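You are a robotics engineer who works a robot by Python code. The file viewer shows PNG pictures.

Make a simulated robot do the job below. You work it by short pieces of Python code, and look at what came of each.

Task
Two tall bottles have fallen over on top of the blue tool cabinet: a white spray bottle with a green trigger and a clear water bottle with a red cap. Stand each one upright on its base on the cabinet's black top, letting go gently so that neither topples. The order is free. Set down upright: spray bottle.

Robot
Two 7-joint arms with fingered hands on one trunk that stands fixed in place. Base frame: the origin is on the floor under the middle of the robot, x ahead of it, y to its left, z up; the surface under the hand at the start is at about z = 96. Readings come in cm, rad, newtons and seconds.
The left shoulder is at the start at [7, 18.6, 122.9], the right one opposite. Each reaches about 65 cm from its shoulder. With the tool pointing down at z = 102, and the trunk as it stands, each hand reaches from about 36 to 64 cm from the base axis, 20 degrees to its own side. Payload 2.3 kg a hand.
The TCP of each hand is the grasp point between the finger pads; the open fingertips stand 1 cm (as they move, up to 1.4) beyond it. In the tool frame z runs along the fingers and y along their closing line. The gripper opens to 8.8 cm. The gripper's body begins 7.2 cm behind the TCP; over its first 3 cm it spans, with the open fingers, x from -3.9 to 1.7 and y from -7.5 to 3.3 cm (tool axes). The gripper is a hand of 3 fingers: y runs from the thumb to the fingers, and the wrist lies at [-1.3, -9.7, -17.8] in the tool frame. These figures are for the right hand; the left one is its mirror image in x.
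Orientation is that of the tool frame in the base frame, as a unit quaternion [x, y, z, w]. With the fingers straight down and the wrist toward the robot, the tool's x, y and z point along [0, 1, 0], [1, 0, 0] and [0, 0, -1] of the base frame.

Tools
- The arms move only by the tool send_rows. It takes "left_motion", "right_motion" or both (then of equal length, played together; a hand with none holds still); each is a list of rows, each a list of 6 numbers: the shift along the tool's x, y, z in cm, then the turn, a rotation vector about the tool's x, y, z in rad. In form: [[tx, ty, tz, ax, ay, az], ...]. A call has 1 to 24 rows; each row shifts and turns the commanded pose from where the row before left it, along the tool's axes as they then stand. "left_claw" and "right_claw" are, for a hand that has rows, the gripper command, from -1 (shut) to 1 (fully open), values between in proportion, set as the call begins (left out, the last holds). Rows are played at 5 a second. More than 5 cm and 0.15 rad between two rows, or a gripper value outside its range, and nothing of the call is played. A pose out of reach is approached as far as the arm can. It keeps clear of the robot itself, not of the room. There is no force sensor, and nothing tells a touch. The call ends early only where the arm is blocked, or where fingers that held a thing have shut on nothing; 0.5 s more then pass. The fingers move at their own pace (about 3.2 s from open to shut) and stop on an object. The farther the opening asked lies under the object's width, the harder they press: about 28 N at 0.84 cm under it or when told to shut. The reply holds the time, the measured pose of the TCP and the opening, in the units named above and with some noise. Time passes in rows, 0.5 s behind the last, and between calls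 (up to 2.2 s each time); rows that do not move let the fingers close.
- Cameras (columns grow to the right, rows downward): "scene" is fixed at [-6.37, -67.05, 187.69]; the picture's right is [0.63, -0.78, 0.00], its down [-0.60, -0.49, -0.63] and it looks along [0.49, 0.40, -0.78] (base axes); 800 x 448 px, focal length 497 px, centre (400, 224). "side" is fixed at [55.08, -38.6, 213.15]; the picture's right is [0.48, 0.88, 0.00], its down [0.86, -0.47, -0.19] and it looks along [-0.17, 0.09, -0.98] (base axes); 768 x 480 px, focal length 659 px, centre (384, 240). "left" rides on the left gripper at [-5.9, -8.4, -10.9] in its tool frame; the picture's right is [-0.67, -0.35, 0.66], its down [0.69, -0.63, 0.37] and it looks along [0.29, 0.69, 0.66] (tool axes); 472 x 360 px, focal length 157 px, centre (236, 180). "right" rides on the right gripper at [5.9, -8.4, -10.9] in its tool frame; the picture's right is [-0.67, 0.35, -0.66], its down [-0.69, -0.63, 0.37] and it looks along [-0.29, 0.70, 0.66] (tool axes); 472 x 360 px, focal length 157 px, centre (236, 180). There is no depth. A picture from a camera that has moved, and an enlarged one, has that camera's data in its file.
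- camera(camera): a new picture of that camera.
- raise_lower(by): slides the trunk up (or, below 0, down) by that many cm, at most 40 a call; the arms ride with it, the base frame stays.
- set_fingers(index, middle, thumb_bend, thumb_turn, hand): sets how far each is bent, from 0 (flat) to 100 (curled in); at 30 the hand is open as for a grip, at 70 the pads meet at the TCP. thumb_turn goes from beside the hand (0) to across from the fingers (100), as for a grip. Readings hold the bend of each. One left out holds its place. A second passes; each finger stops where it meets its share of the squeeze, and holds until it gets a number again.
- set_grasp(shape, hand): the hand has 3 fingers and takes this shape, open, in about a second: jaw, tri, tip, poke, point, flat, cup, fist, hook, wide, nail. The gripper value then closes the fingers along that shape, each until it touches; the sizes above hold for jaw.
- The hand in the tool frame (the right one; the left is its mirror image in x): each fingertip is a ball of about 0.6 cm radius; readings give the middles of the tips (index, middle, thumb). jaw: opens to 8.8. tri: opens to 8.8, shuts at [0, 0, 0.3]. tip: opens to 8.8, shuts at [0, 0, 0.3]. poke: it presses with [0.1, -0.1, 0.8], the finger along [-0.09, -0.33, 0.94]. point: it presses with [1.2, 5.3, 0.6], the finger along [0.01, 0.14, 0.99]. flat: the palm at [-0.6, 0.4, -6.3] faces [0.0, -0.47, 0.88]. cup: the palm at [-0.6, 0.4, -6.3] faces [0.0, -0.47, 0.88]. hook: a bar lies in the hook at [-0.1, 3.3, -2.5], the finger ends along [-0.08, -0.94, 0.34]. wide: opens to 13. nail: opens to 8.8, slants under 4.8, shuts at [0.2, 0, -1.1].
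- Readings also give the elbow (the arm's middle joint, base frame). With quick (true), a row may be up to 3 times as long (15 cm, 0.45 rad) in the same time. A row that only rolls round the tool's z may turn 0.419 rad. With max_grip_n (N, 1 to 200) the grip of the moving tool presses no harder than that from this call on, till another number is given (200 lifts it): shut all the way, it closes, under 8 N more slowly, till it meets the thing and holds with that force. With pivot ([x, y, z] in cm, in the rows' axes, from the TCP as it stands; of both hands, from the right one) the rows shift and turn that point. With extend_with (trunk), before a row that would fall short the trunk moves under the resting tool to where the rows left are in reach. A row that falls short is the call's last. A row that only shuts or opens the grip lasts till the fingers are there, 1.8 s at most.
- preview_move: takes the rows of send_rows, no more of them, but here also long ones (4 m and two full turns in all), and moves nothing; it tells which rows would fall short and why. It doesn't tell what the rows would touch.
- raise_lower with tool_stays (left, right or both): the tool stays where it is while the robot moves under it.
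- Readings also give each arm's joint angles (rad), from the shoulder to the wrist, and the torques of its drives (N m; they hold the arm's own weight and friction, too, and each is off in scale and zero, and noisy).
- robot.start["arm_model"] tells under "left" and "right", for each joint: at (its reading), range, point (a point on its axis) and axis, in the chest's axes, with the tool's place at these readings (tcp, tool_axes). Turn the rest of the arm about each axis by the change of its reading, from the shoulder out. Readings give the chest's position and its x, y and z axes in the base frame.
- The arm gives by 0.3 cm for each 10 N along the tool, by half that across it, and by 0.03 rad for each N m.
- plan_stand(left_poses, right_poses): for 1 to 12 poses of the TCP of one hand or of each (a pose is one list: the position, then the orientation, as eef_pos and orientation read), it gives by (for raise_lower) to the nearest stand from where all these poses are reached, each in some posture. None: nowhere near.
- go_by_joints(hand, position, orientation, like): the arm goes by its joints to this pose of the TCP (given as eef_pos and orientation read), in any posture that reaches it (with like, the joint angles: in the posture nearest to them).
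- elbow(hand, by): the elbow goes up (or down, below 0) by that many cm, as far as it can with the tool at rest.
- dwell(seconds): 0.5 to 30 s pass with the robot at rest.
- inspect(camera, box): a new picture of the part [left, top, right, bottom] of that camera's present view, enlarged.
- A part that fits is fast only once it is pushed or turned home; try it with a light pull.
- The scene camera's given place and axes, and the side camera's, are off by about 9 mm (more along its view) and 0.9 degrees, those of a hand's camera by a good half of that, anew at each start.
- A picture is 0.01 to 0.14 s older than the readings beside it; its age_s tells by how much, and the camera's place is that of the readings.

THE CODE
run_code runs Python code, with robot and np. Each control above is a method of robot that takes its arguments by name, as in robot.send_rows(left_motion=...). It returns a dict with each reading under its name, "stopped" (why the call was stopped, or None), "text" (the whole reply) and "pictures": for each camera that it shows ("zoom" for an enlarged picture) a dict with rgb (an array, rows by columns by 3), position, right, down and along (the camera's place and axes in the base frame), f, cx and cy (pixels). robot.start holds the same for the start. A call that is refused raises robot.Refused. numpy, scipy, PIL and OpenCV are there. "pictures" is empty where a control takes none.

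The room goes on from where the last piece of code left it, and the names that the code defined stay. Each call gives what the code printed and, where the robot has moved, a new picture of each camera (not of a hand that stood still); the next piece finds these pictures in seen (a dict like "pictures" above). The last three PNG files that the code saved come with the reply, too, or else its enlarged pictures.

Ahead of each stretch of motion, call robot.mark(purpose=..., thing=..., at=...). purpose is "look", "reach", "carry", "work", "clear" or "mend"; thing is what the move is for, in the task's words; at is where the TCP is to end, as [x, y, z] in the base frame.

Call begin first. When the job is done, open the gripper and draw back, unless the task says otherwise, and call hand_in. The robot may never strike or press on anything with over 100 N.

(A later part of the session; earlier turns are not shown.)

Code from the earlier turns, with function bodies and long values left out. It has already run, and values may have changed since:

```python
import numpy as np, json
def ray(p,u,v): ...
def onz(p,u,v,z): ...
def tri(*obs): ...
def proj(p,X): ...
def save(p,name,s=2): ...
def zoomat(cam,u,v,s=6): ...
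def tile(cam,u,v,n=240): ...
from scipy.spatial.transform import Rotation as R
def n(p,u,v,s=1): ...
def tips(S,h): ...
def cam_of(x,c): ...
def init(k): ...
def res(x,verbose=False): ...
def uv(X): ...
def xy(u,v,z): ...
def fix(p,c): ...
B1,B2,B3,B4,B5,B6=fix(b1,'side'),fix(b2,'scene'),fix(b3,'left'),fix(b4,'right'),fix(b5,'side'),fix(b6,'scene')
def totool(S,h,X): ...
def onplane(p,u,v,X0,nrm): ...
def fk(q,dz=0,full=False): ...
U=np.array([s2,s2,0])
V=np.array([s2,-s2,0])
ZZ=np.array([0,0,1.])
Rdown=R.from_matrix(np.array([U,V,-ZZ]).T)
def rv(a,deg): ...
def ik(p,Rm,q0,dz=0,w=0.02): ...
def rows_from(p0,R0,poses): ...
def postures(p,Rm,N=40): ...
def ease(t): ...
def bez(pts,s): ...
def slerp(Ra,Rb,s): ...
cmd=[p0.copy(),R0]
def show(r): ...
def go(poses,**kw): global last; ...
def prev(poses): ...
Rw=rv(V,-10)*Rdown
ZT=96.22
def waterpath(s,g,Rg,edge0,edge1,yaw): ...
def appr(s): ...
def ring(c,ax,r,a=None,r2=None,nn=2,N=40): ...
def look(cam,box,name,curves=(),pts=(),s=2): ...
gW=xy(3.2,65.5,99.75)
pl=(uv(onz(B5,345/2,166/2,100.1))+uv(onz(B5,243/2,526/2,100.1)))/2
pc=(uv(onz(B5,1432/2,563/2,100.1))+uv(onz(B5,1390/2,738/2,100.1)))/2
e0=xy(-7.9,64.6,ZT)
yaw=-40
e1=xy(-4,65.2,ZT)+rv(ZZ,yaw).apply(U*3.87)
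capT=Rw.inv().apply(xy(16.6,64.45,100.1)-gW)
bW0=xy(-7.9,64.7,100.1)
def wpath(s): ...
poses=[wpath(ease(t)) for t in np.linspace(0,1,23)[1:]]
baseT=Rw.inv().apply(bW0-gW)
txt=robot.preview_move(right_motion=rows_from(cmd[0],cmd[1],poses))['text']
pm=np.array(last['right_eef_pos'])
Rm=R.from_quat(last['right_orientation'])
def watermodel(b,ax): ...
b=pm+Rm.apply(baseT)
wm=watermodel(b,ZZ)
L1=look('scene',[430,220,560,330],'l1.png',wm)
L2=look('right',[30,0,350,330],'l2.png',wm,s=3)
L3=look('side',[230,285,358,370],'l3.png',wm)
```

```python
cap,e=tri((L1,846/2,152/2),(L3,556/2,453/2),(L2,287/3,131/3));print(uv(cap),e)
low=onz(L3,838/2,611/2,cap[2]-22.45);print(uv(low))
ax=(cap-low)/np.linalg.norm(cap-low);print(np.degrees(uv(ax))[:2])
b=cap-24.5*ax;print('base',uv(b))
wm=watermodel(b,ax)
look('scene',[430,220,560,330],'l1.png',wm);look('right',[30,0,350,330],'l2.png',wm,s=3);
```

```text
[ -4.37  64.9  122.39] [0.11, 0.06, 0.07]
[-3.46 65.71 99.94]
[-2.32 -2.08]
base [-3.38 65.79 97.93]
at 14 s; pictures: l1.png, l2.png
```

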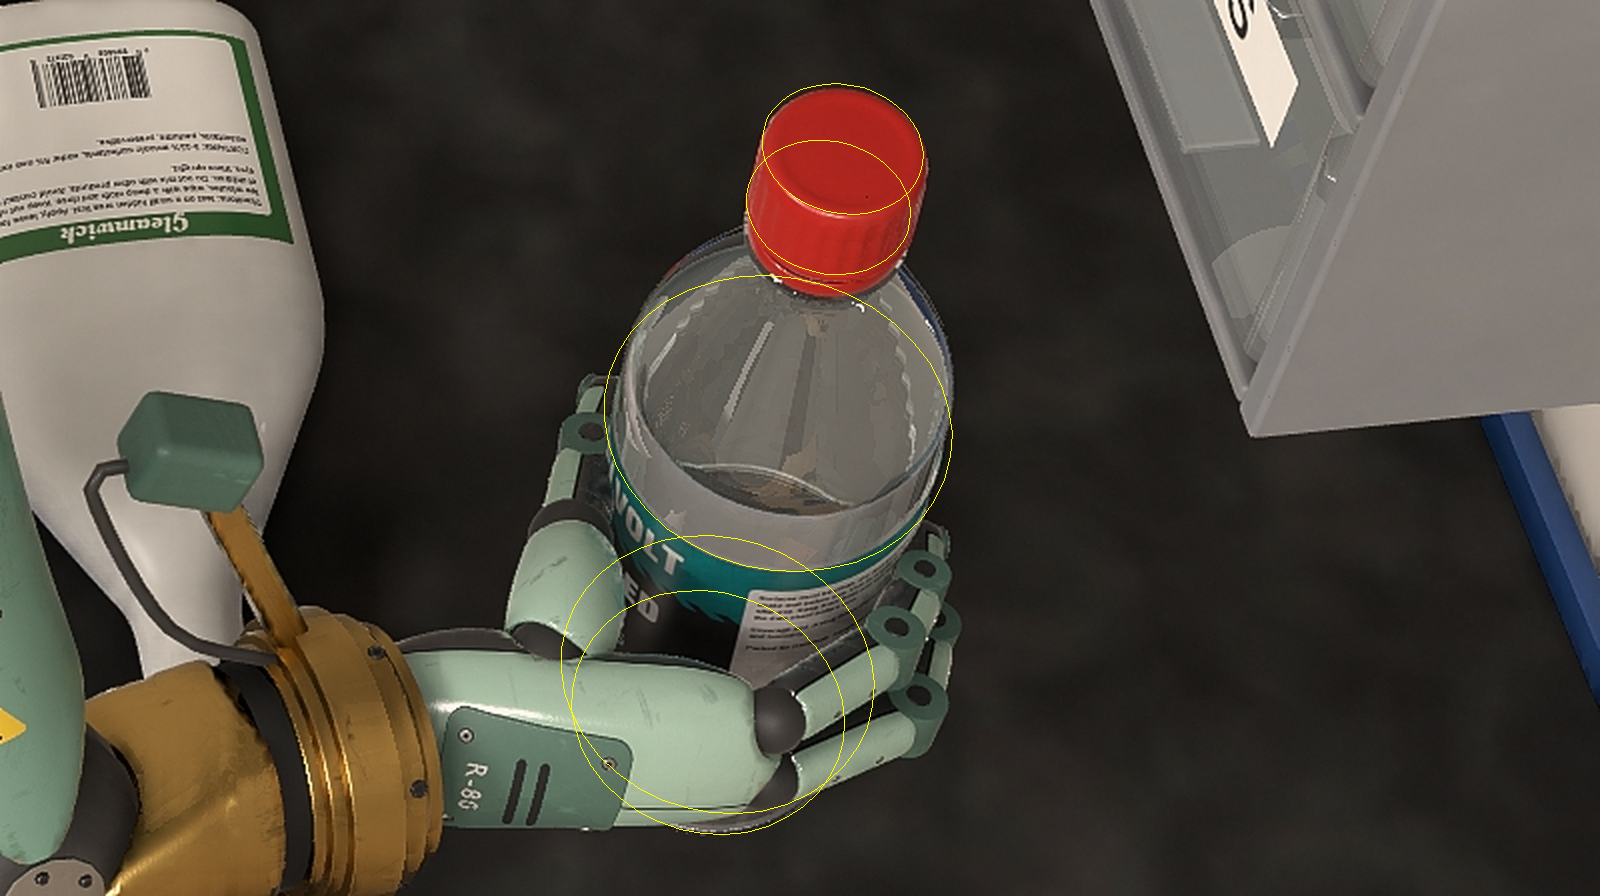

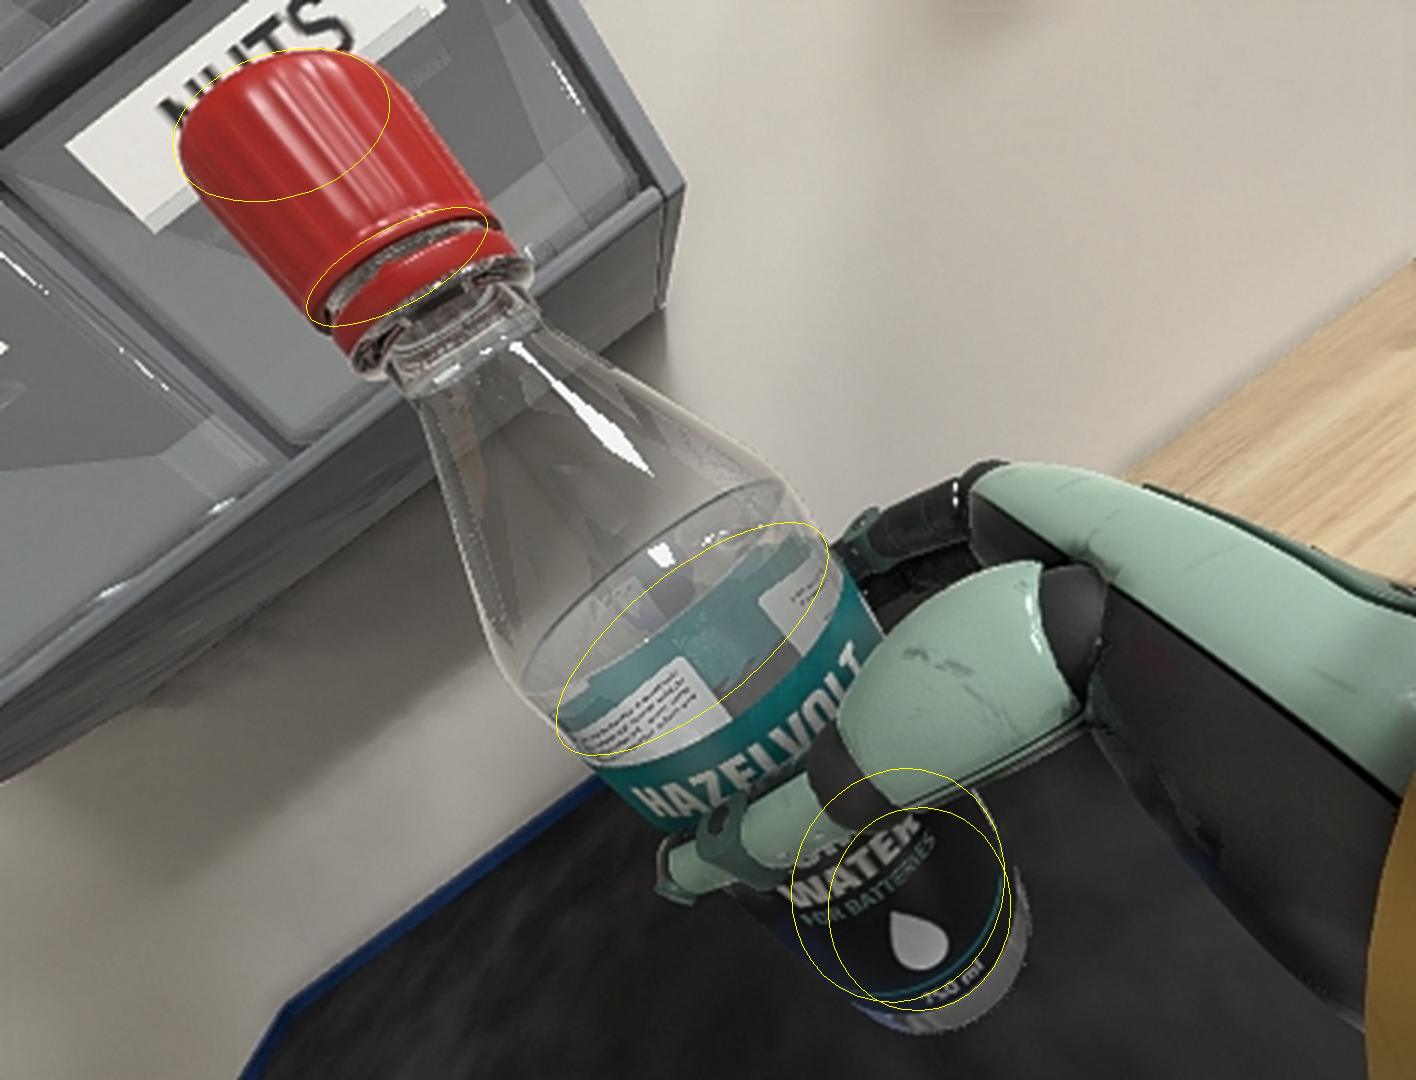

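```python
w=np.cross(ax,ZZ)*0.9
a,Ra=cmd[0].copy(),cmd[1]
poses=[(a-ZZ*1.6*ease(t),R.from_rotvec(w*ease(min(1,t*1.5)))*Ra) for t in np.linspace(0,1,7)[1:]]
r=go(poses)
L1=look('scene',[430,220,560,330],'l1.png');L2=look('right',[30,0,350,330],'l2.png',s=3);L3=look('side',[230,285,358,370],'l3.png')
```

```text
stopped None t 15.8 uvz [ -4.35  65.87 107.24] cmd [ -4.34  66.04 107.11] rot err deg [-0.46  0.13  0.24]
gap 6.71 bend [49.0, 49.0, 34.0, 97.0] tips [[0.42, 2.81, 0.4], [-0.92, 2.87, 0.37], [0.19, -4.9, 0.23]]
q [1.984, 0.531, -0.632, 1.778, -0.204, 1.292, 1.866] tau [4.24, -1.36, -0.83, -1.12, 0.19, 0.46, 0.19] elbow [ -4.43  39.71 129.21] chest [0.71, -0.35, 123.1]
at 16 s; pictures: scene, right, side, l1.png, l2.png, l3.png
```

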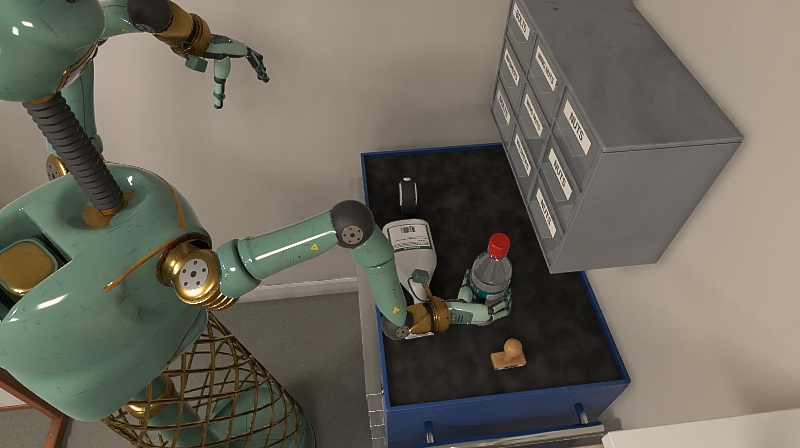

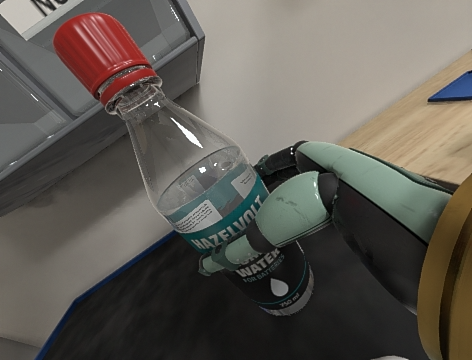

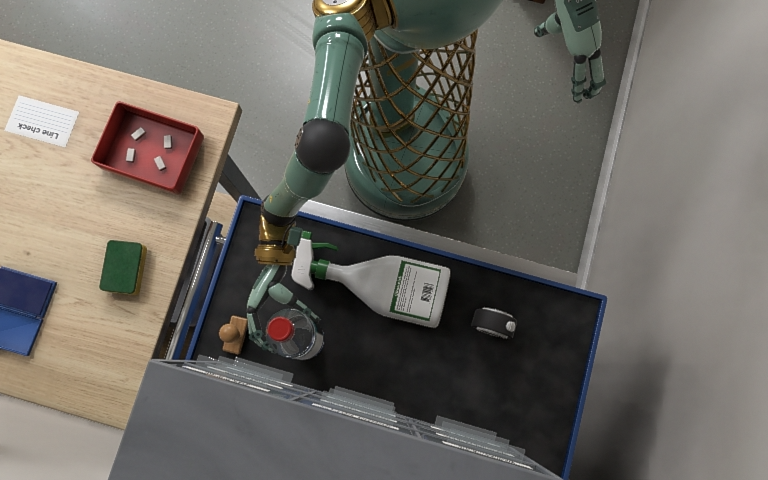

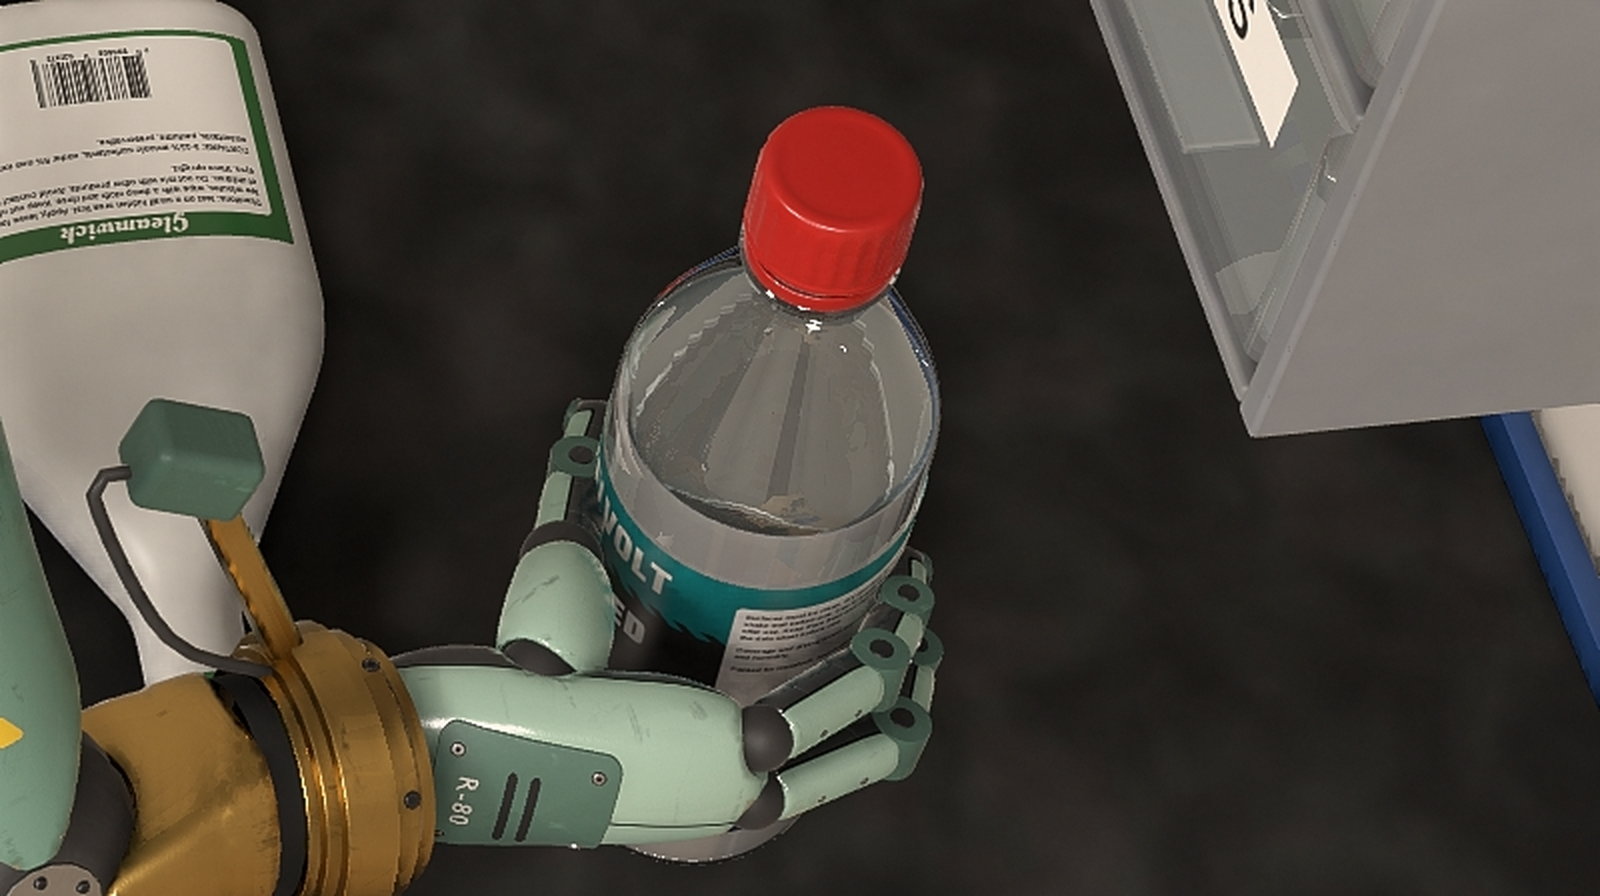

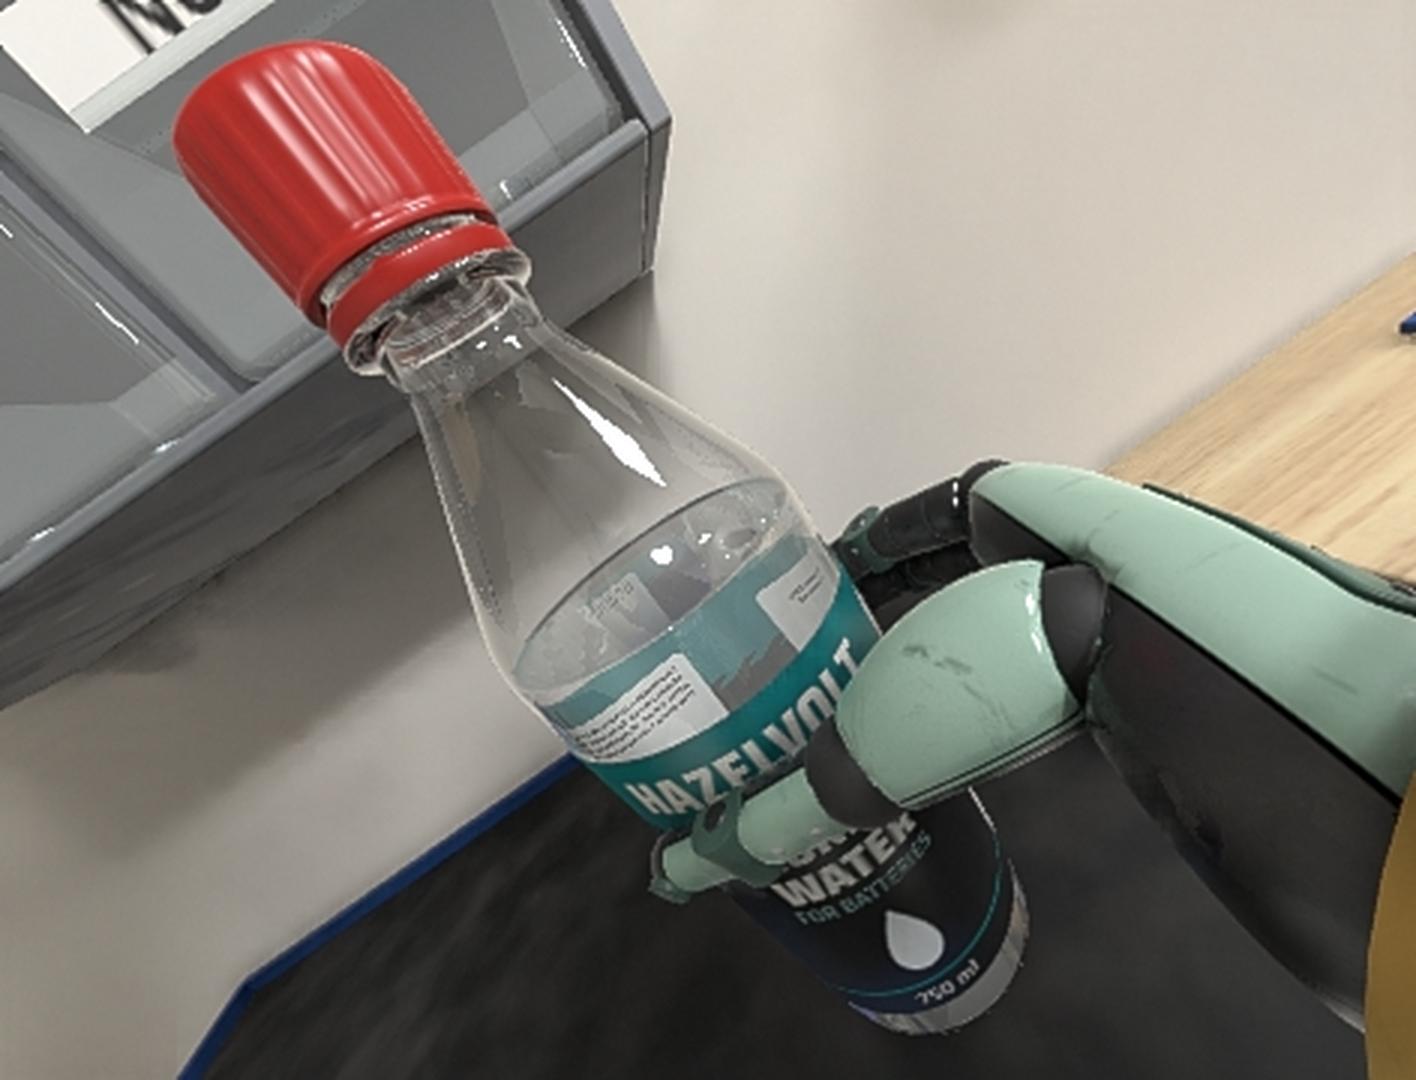

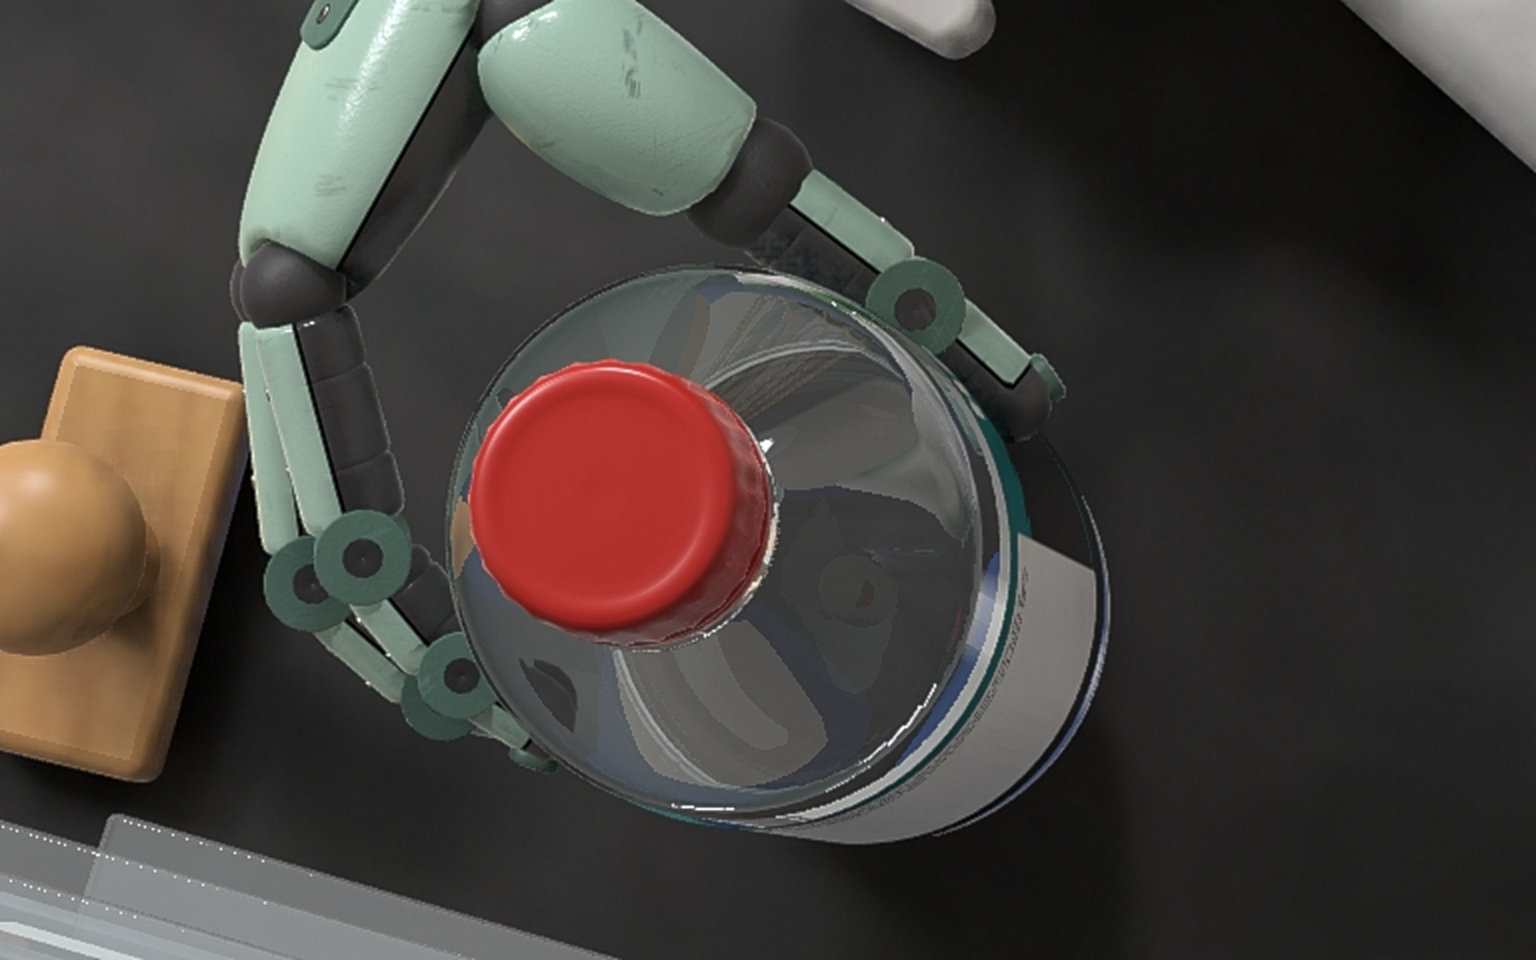

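```python
a,Ra=cmd[0].copy(),cmd[1]
zt=Ra.apply([0,0,1])
back=xy(-9.0,59.6,108.6)
robot.mark(purpose='clear',thing='water bottle',at=[float(x) for x in back])
r=go([(a,Ra)]*2,right_claw=0.65)
def handpts(gap):
    y=gap/2+0.6;out=[]
    def seg(a,b,r):
        for t in np.linspace(0,1,5): out.append(np.r_[np.array(a)*(1-t)+np.array(b)*t,r])
    for x in (0.55,-0.92):
        seg((x,2.6,-6.8),(x,3.2+y*.43,-3.4),.9);seg((x,3.2+y*.43,-3.4),(x,y,0.3),.85)
    seg((.7,-2.4,-8),(.4,-1.6-y*.42,-4.6),1.4);seg((.4,-1.6-y*.42,-4.6),(0,-y,.2),.9)
    seg((-.3,1,-7.8),(-1.15,-5,-11),2.2);seg((-1.15,-6.3,-12.7),(-1.15,-10.1,-17.7),3.7);seg((5.9,-8.4,-10.9),(6.3,-9.6,-12),1.6)
    return np.array(out)
wb=xy(-3.7,65.4,0)
def clear_water(p,Rm,gap):
    H=handpts(gap);X=p+Rm.apply(H[:,:3]); return (np.linalg.norm((X-wb)[:,:2],axis=1)-3.87-H[:,3]).min(),(X[:,2]-H[:,3]).min()
Yaw0=rv(ZZ,2.5);print('axis',uv(Yaw0.apply(-U)))
Vs=Yaw0.apply(V);Us=Yaw0.apply(U)
Rs=Yaw0*rv(V,-25)*Rdown
gS=xy(-0.5,53.05,98.8)
preS=gS+ZZ*5-U*0.8
Rb=slerp(Ra,Rs,0.12)
def ret(s): return bez([a,a-zt*4.5,back],s),slerp(Ra,Rb,s**2)
def tr2(s): return bez([back,xy(-9.5,54,108.6),preS+ZZ*3-U*1.5,preS],s),slerp(Rb,Rs,s)
for s in np.linspace(0,1,7): print(uv(ret(s)[0]),np.array(clear_water(*ret(s),10.85)))
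for s in np.linspace(0,1,11): print(uv(tr2(s)[0]),np.array(clear_water(*tr2(s),10.85)),np.array(clear_water(*tr2(s),max(4.6,10.85-7*s))))
print(clear_water(gS,Rs,4.6))
eS=xy(18.4,52.22,ZT)
def spath(th,drag,lift=0):
    Q=rv(Vs,-th); return eS-Us*drag+ZZ*lift+Q.apply(gS-eS),Q*Rs
sp=[spath(th,6.5*(th/72)**1.5) for th in np.linspace(0,72,9)[1:]]
endS=(xy(10.5,54,116),rv(ZZ,30)*rv(Vs,-90)*Rs)
for p,Rm in sp+[endS]: print(uv(p),np.array(clear_water(p,Rm,3)),uv(p+Rm.apply([-1.15,-10.1,-17.7])))
prev([ret(.5),ret(1)]+[tr2(s) for s in np.linspace(0,1,8)[1:]]+[(gS,Rs)]+sp+[endS])
```

```text
stopped None t 18.2 uvz [ -4.48  65.88 107.11] cmd [ -4.34  66.04 107.11] rot err deg [-0.17  0.39  0.12]
gap 10.81 bend [23.0, 24.0, 0.0, 100.0] tips [[0.64, 5.93, -0.27], [-0.84, 5.99, -0.17], [-0.05, -6.03, -0.43]]
q [1.981, 0.536, -0.628, 1.77, -0.208, 1.283, 1.869] tau [5.08, -2.39, -1.08, -1.19, 0.32, 0.56, -0.04] elbow [ -4.36  40.04 128.95] chest [0.51, -0.43, 123.04]
axis [-1.    0.04  0.  ]
[ -4.34  66.04 107.11] [ -0.07 105.19]
[ -5.4   65.07 107.43] [  0.53 105.55]
[ -6.34  64.05 107.72] [  1.21 105.88]
[ -7.18  63.   107.98] [  2.15 106.2 ]
[ -7.9   61.91 108.22] [  3.05 106.53]
[ -8.5   60.77 108.42] [  3.41 106.85]
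[ -9.   59.6 108.6] [  3.78 107.16]
[ -9.   59.6 108.6] [  3.78 107.16] [  3.78 107.16]
[ -8.95  58.06 108.55] [  3.58 106.9 ] [  3.47 106.94]
[ -8.54  56.77 108.39] [  3.16 106.52] [  3.12 106.61]
[ -7.84  55.72 108.13] [  2.6 106.1] [  2.82 106.27]
[ -6.94  54.88 107.77] [  2.   105.66] [  2.68 105.9 ]
[ -5.9   54.23 107.32] [  1.5 105.2] [  2.76 105.5 ]
[ -4.8   53.74 106.79] [  1.23 104.73] [  3.   105.06]
[ -3.72  53.41 106.16] [  1.25 104.25] [  2.97 104.58]
[ -2.72  53.19 105.45] [  1.52 103.75] [  3.27 104.03]
[ -1.89  53.08 104.66] [  1.64 103.24] [  3.51 103.41]
[ -1.3   53.05 103.8 ] [  1.8  102.45] [  3.78 102.45]
(np.float64(4.1133024091169075), np.float64(97.44566761993163))
[ -0.15  53.03 101.73] [  4.86 100.32] [  8.34  42.55 117.04]
[  0.41  53.01 104.52] [  5.48 103.08] [ 11.19  42.43 118.25]
[  1.24  52.97 107.11] [  6.25 105.64] [ 14.03  42.31 118.91]
[  2.33  52.93 109.43] [  6.96 107.95] [ 16.8   42.19 119.01]
[  3.65  52.87 111.42] [  7.74 108.01] [ 19.43  42.07 118.56]
[  5.16  52.8  113.04] [  8.76 107.55] [ 21.86  41.96 117.55]
[  6.8   52.73 114.25] [ 10.   106.77] [ 23.99  41.87 116.01]
[  8.52  52.66 115.01] [ 11.27 105.69] [ 25.77  41.79 113.99]
[ 10.5  54.  116. ] [ 12.88 103.62] [ 19.01  36.6  109.56]
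max step 5.06 0.609
every row is in reach
right fingertips at the last pose, as now bent (base frame): [[51.1, -32.0, 115.3], [51.3, -31.5, 116.7], [39.6, -29.1, 115.8]]
at 18 s; pictures: scene, right, side
```

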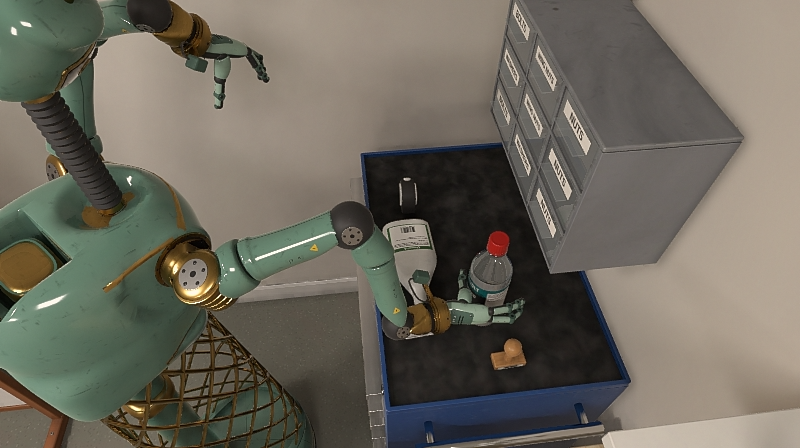

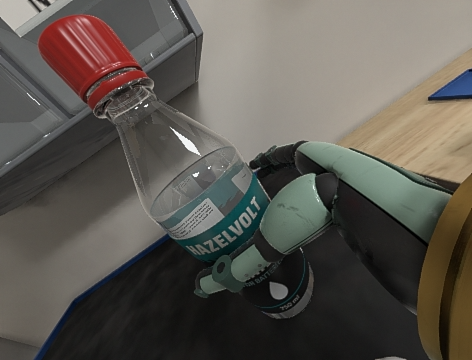

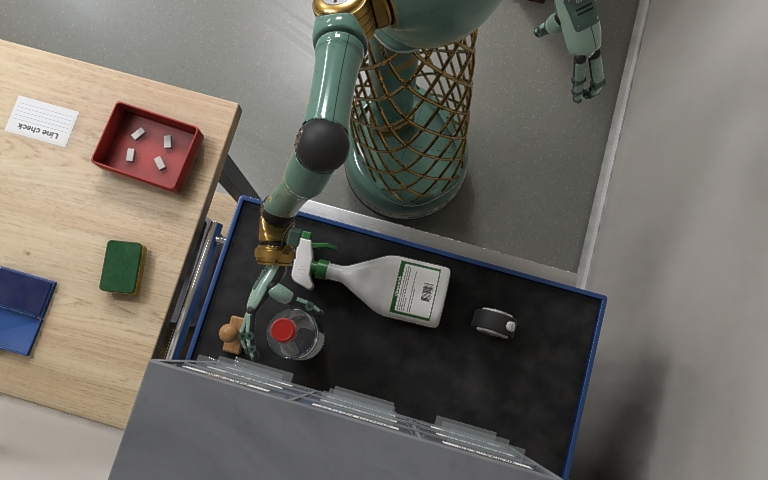

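```python
L3=look('side',[230,285,358,370],'l3.png',watermodel(xy(-3.4,65.6,ZT),ZZ))
wb=xy(-3.4,65.6,0)
Rs=Yaw0*rv(V,25)*Rdown
gS=xy(-0.45,53.05,98.8)
preS=gS+ZZ*5-U*0.6
Rb=slerp(Ra,Rs,0.12)
for s in np.linspace(0,1,7): print(uv(ret(s)[0]),np.array(clear_water(*ret(s),10.85)))
for s in np.linspace(0,1,11): print(uv(tr2(s)[0]),np.array(clear_water(*tr2(s),10.85)),np.array(clear_water(*tr2(s),max(4.6,10.85-7*s))))
print(clear_water(gS,Rs,4.6))
sp=[spath(th,6.5*(th/72)**1.5) for th in np.linspace(0,72,9)[1:]]
endS=(xy(10.5,54,116),rv(ZZ,25)*rv(Vs,-90)*Rs)
for p,Rm in sp+[endS]: print(uv(p),np.array(clear_water(p,Rm,3)),uv(p+Rm.apply([-1.15,-10.1,-17.7])))
prev([ret(.5),ret(1)]+[tr2(s) for s in np.linspace(0,1,8)[1:]]+[(gS,Rs)]+sp+[endS])
```

```text
[ -4.34  66.04 107.11] [  0.03 105.19]
[ -5.4   65.07 107.43] [  0.62 105.53]
[ -6.34  64.05 107.72] [  1.35 105.85]
[ -7.18  63.   107.98] [  2.36 106.15]
[ -7.9   61.91 108.22] [  3.3  106.43]
[ -8.5   60.77 108.42] [  3.68 106.69]
[ -9.   59.6 108.6] [  4.07 106.93]
[ -9.   59.6 108.6] [  4.07 106.93] [  4.07 106.93]
[ -8.94  58.06 108.55] [  3.88 107.02] [  3.78 107.  ]
[ -8.51  56.77 108.39] [  3.47 106.97] [  3.44 106.93]
[ -7.79  55.72 108.13] [  2.9  106.67] [  3.14 106.72]
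[ -6.85  54.88 107.77] [  2.3  106.26] [  2.97 106.38]
[ -5.78  54.23 107.32] [  1.78 105.8 ] [  3.03 105.94]
[ -4.64  53.74 106.79] [  1.47 105.28] [  3.34 105.39]
[ -3.52  53.41 106.16] [  1.46 104.71] [  3.58 104.74]
[ -2.5   53.19 105.45] [  1.71 104.09] [  3.4 104. ]
[ -1.65  53.08 104.66] [  1.84 103.26] [  3.43 103.18]
[ -1.05  53.05 103.8 ] [  1.9  102.29] [  3.24 102.29]
(np.float64(3.285893474681161), np.float64(97.28929886308757))
[ -0.1   53.03 101.72] [  3.78 100.33] [ -6.52  43.21 118.42]
[  0.46  53.01 104.5 ] [  4.09 103.24] [ -3.28  43.06 121.93]
[  1.28  52.97 107.08] [  4.64 105.92] [  0.31  42.91 124.81]
[  2.37  52.93 109.4 ] [  5.51 108.15] [  4.17  42.74 126.99]
[  3.69  52.87 111.39] [  6.72 110.07] [  8.21  42.56 128.41]
[  5.19  52.8  113.  ] [  8.22 111.62] [ 12.32  42.38 129.04]
[  6.82  52.73 114.2 ] [  9.55 112.78] [ 16.36  42.21 128.86]
[  8.53  52.66 114.96] [ 10.83 113.51] [ 20.24  42.04 127.87]
[ 10.5  54.  116. ] [ 12.4  113.66] [ 19.63  37.86 124.52]
max step 5.04 0.536
every row is in reach
right fingertips at the last pose, as now bent (base frame): [[51.2, -32.0, 115.5], [51.1, -32.7, 116.8], [39.8, -28.6, 116.1]]
at 18 s; pictures: scene, side, l3.png
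```

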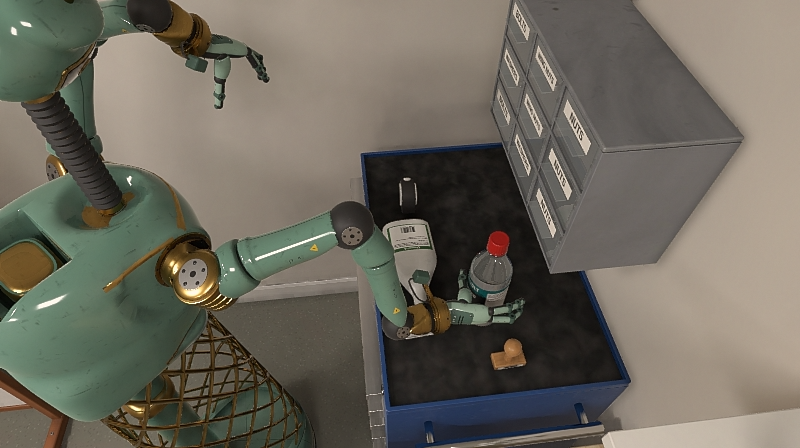

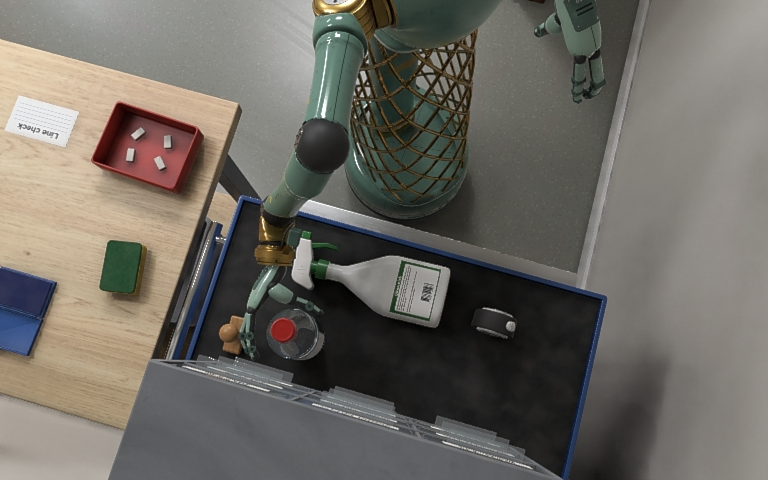

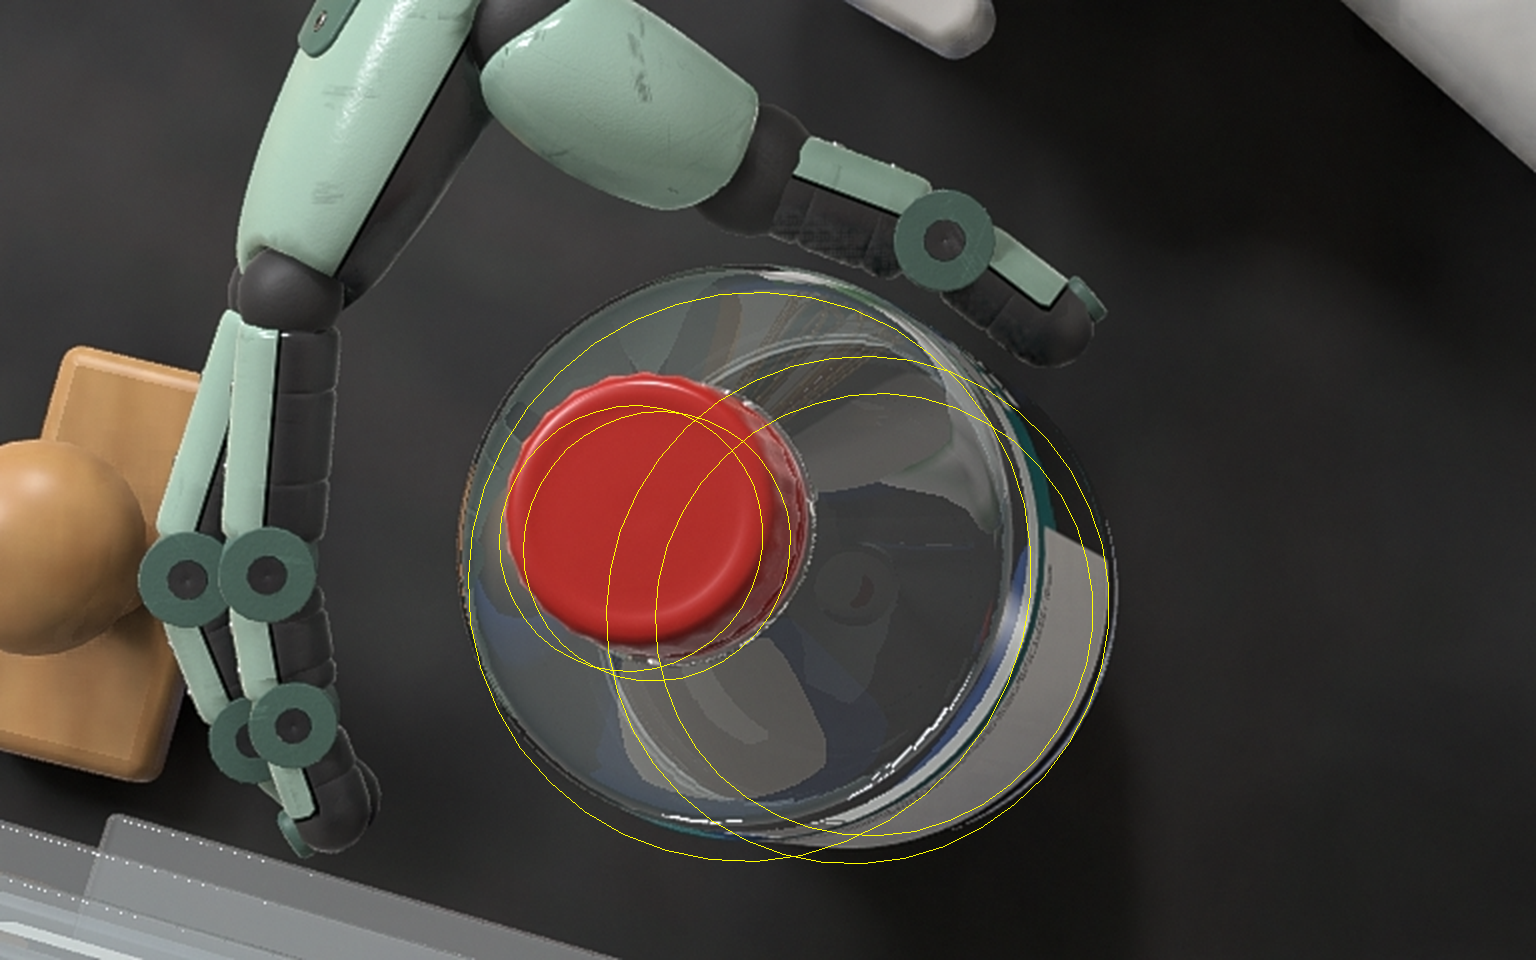

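```python
wb=xy(-3.35,65.25,0)
r=go([ret(ease(t)) for t in np.linspace(0,1,7)[1:]])
if not r['stopped']:
    robot.mark(purpose='reach',thing='spray bottle',at=[float(x) for x in gS])
    r=go([tr2(ease(t)) for t in np.linspace(0,1,13)[1:]],right_claw=-0.27)
def spraymodel(b,ax,wd):
    return [ring(b+ax*h,ax,r,wd,r2,nn) for h,r,r2,nn in [(0.8,5.35,2.95,2.8),(9.5,5.35,2.95,2.8),(18.1,1.45,1.45,2),(20.7,1.65,1.65,2),(22.65,1.65,1.65,2)]]
sm=spraymodel(xy(18.4,52.22,99.17),-Us,Vs)
tp=list(tips(last,'right'));tp+= [t+gS-preS for t in tp]
look('scene',[360,240,494,345],'l1.png',sm,tp);look('right',[100,120,380,360],'l2.png',sm,tp,s=3);look('side',[275,220,403,310],'l3.png',sm,tp);
```

```text
stopped None t 19.8 uvz [ -8.94  59.43 108.62] cmd [ -9.   59.6 108.6] rot err deg [0.08 0.41 0.06]
gap 10.82 bend [23.0, 24.0, 0.0, 100.0] tips [[0.64, 5.93, -0.27], [-0.96, 6.0, -0.21], [-0.05, -6.03, -0.43]]
q [2.073, 0.545, -0.916, 2.068, -0.45, 1.555, 1.887] tau [3.36, -1.97, -1.04, -1.06, 0.36, 0.51, -0.03] elbow [ -5.53  39.75 130.53] chest [0.45, -0.32, 122.9]
stopped None t 22.6 uvz [ -1.17  52.69 103.9 ] cmd [ -1.05  53.05 103.8 ] rot err deg [-0.27 -0.1   0.16]
gap 4.75 bend [49.0, 49.0, 48.0, 100.0] tips [[0.53, 2.85, 0.35], [-0.92, 2.96, 0.28], [0.07, -3.11, 0.34]]
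q [1.899, -0.035, -1.162, 2.147, -0.883, 1.354, 1.723] tau [4.93, -1.28, -2.08, -0.32, 0.48, 0.27, 0.01] elbow [  6.41  34.46 129.24] chest [0.47, -0.3, 123.02]
at 23 s; pictures: scene, right, side, l1.png, l2.png, l3.png
```

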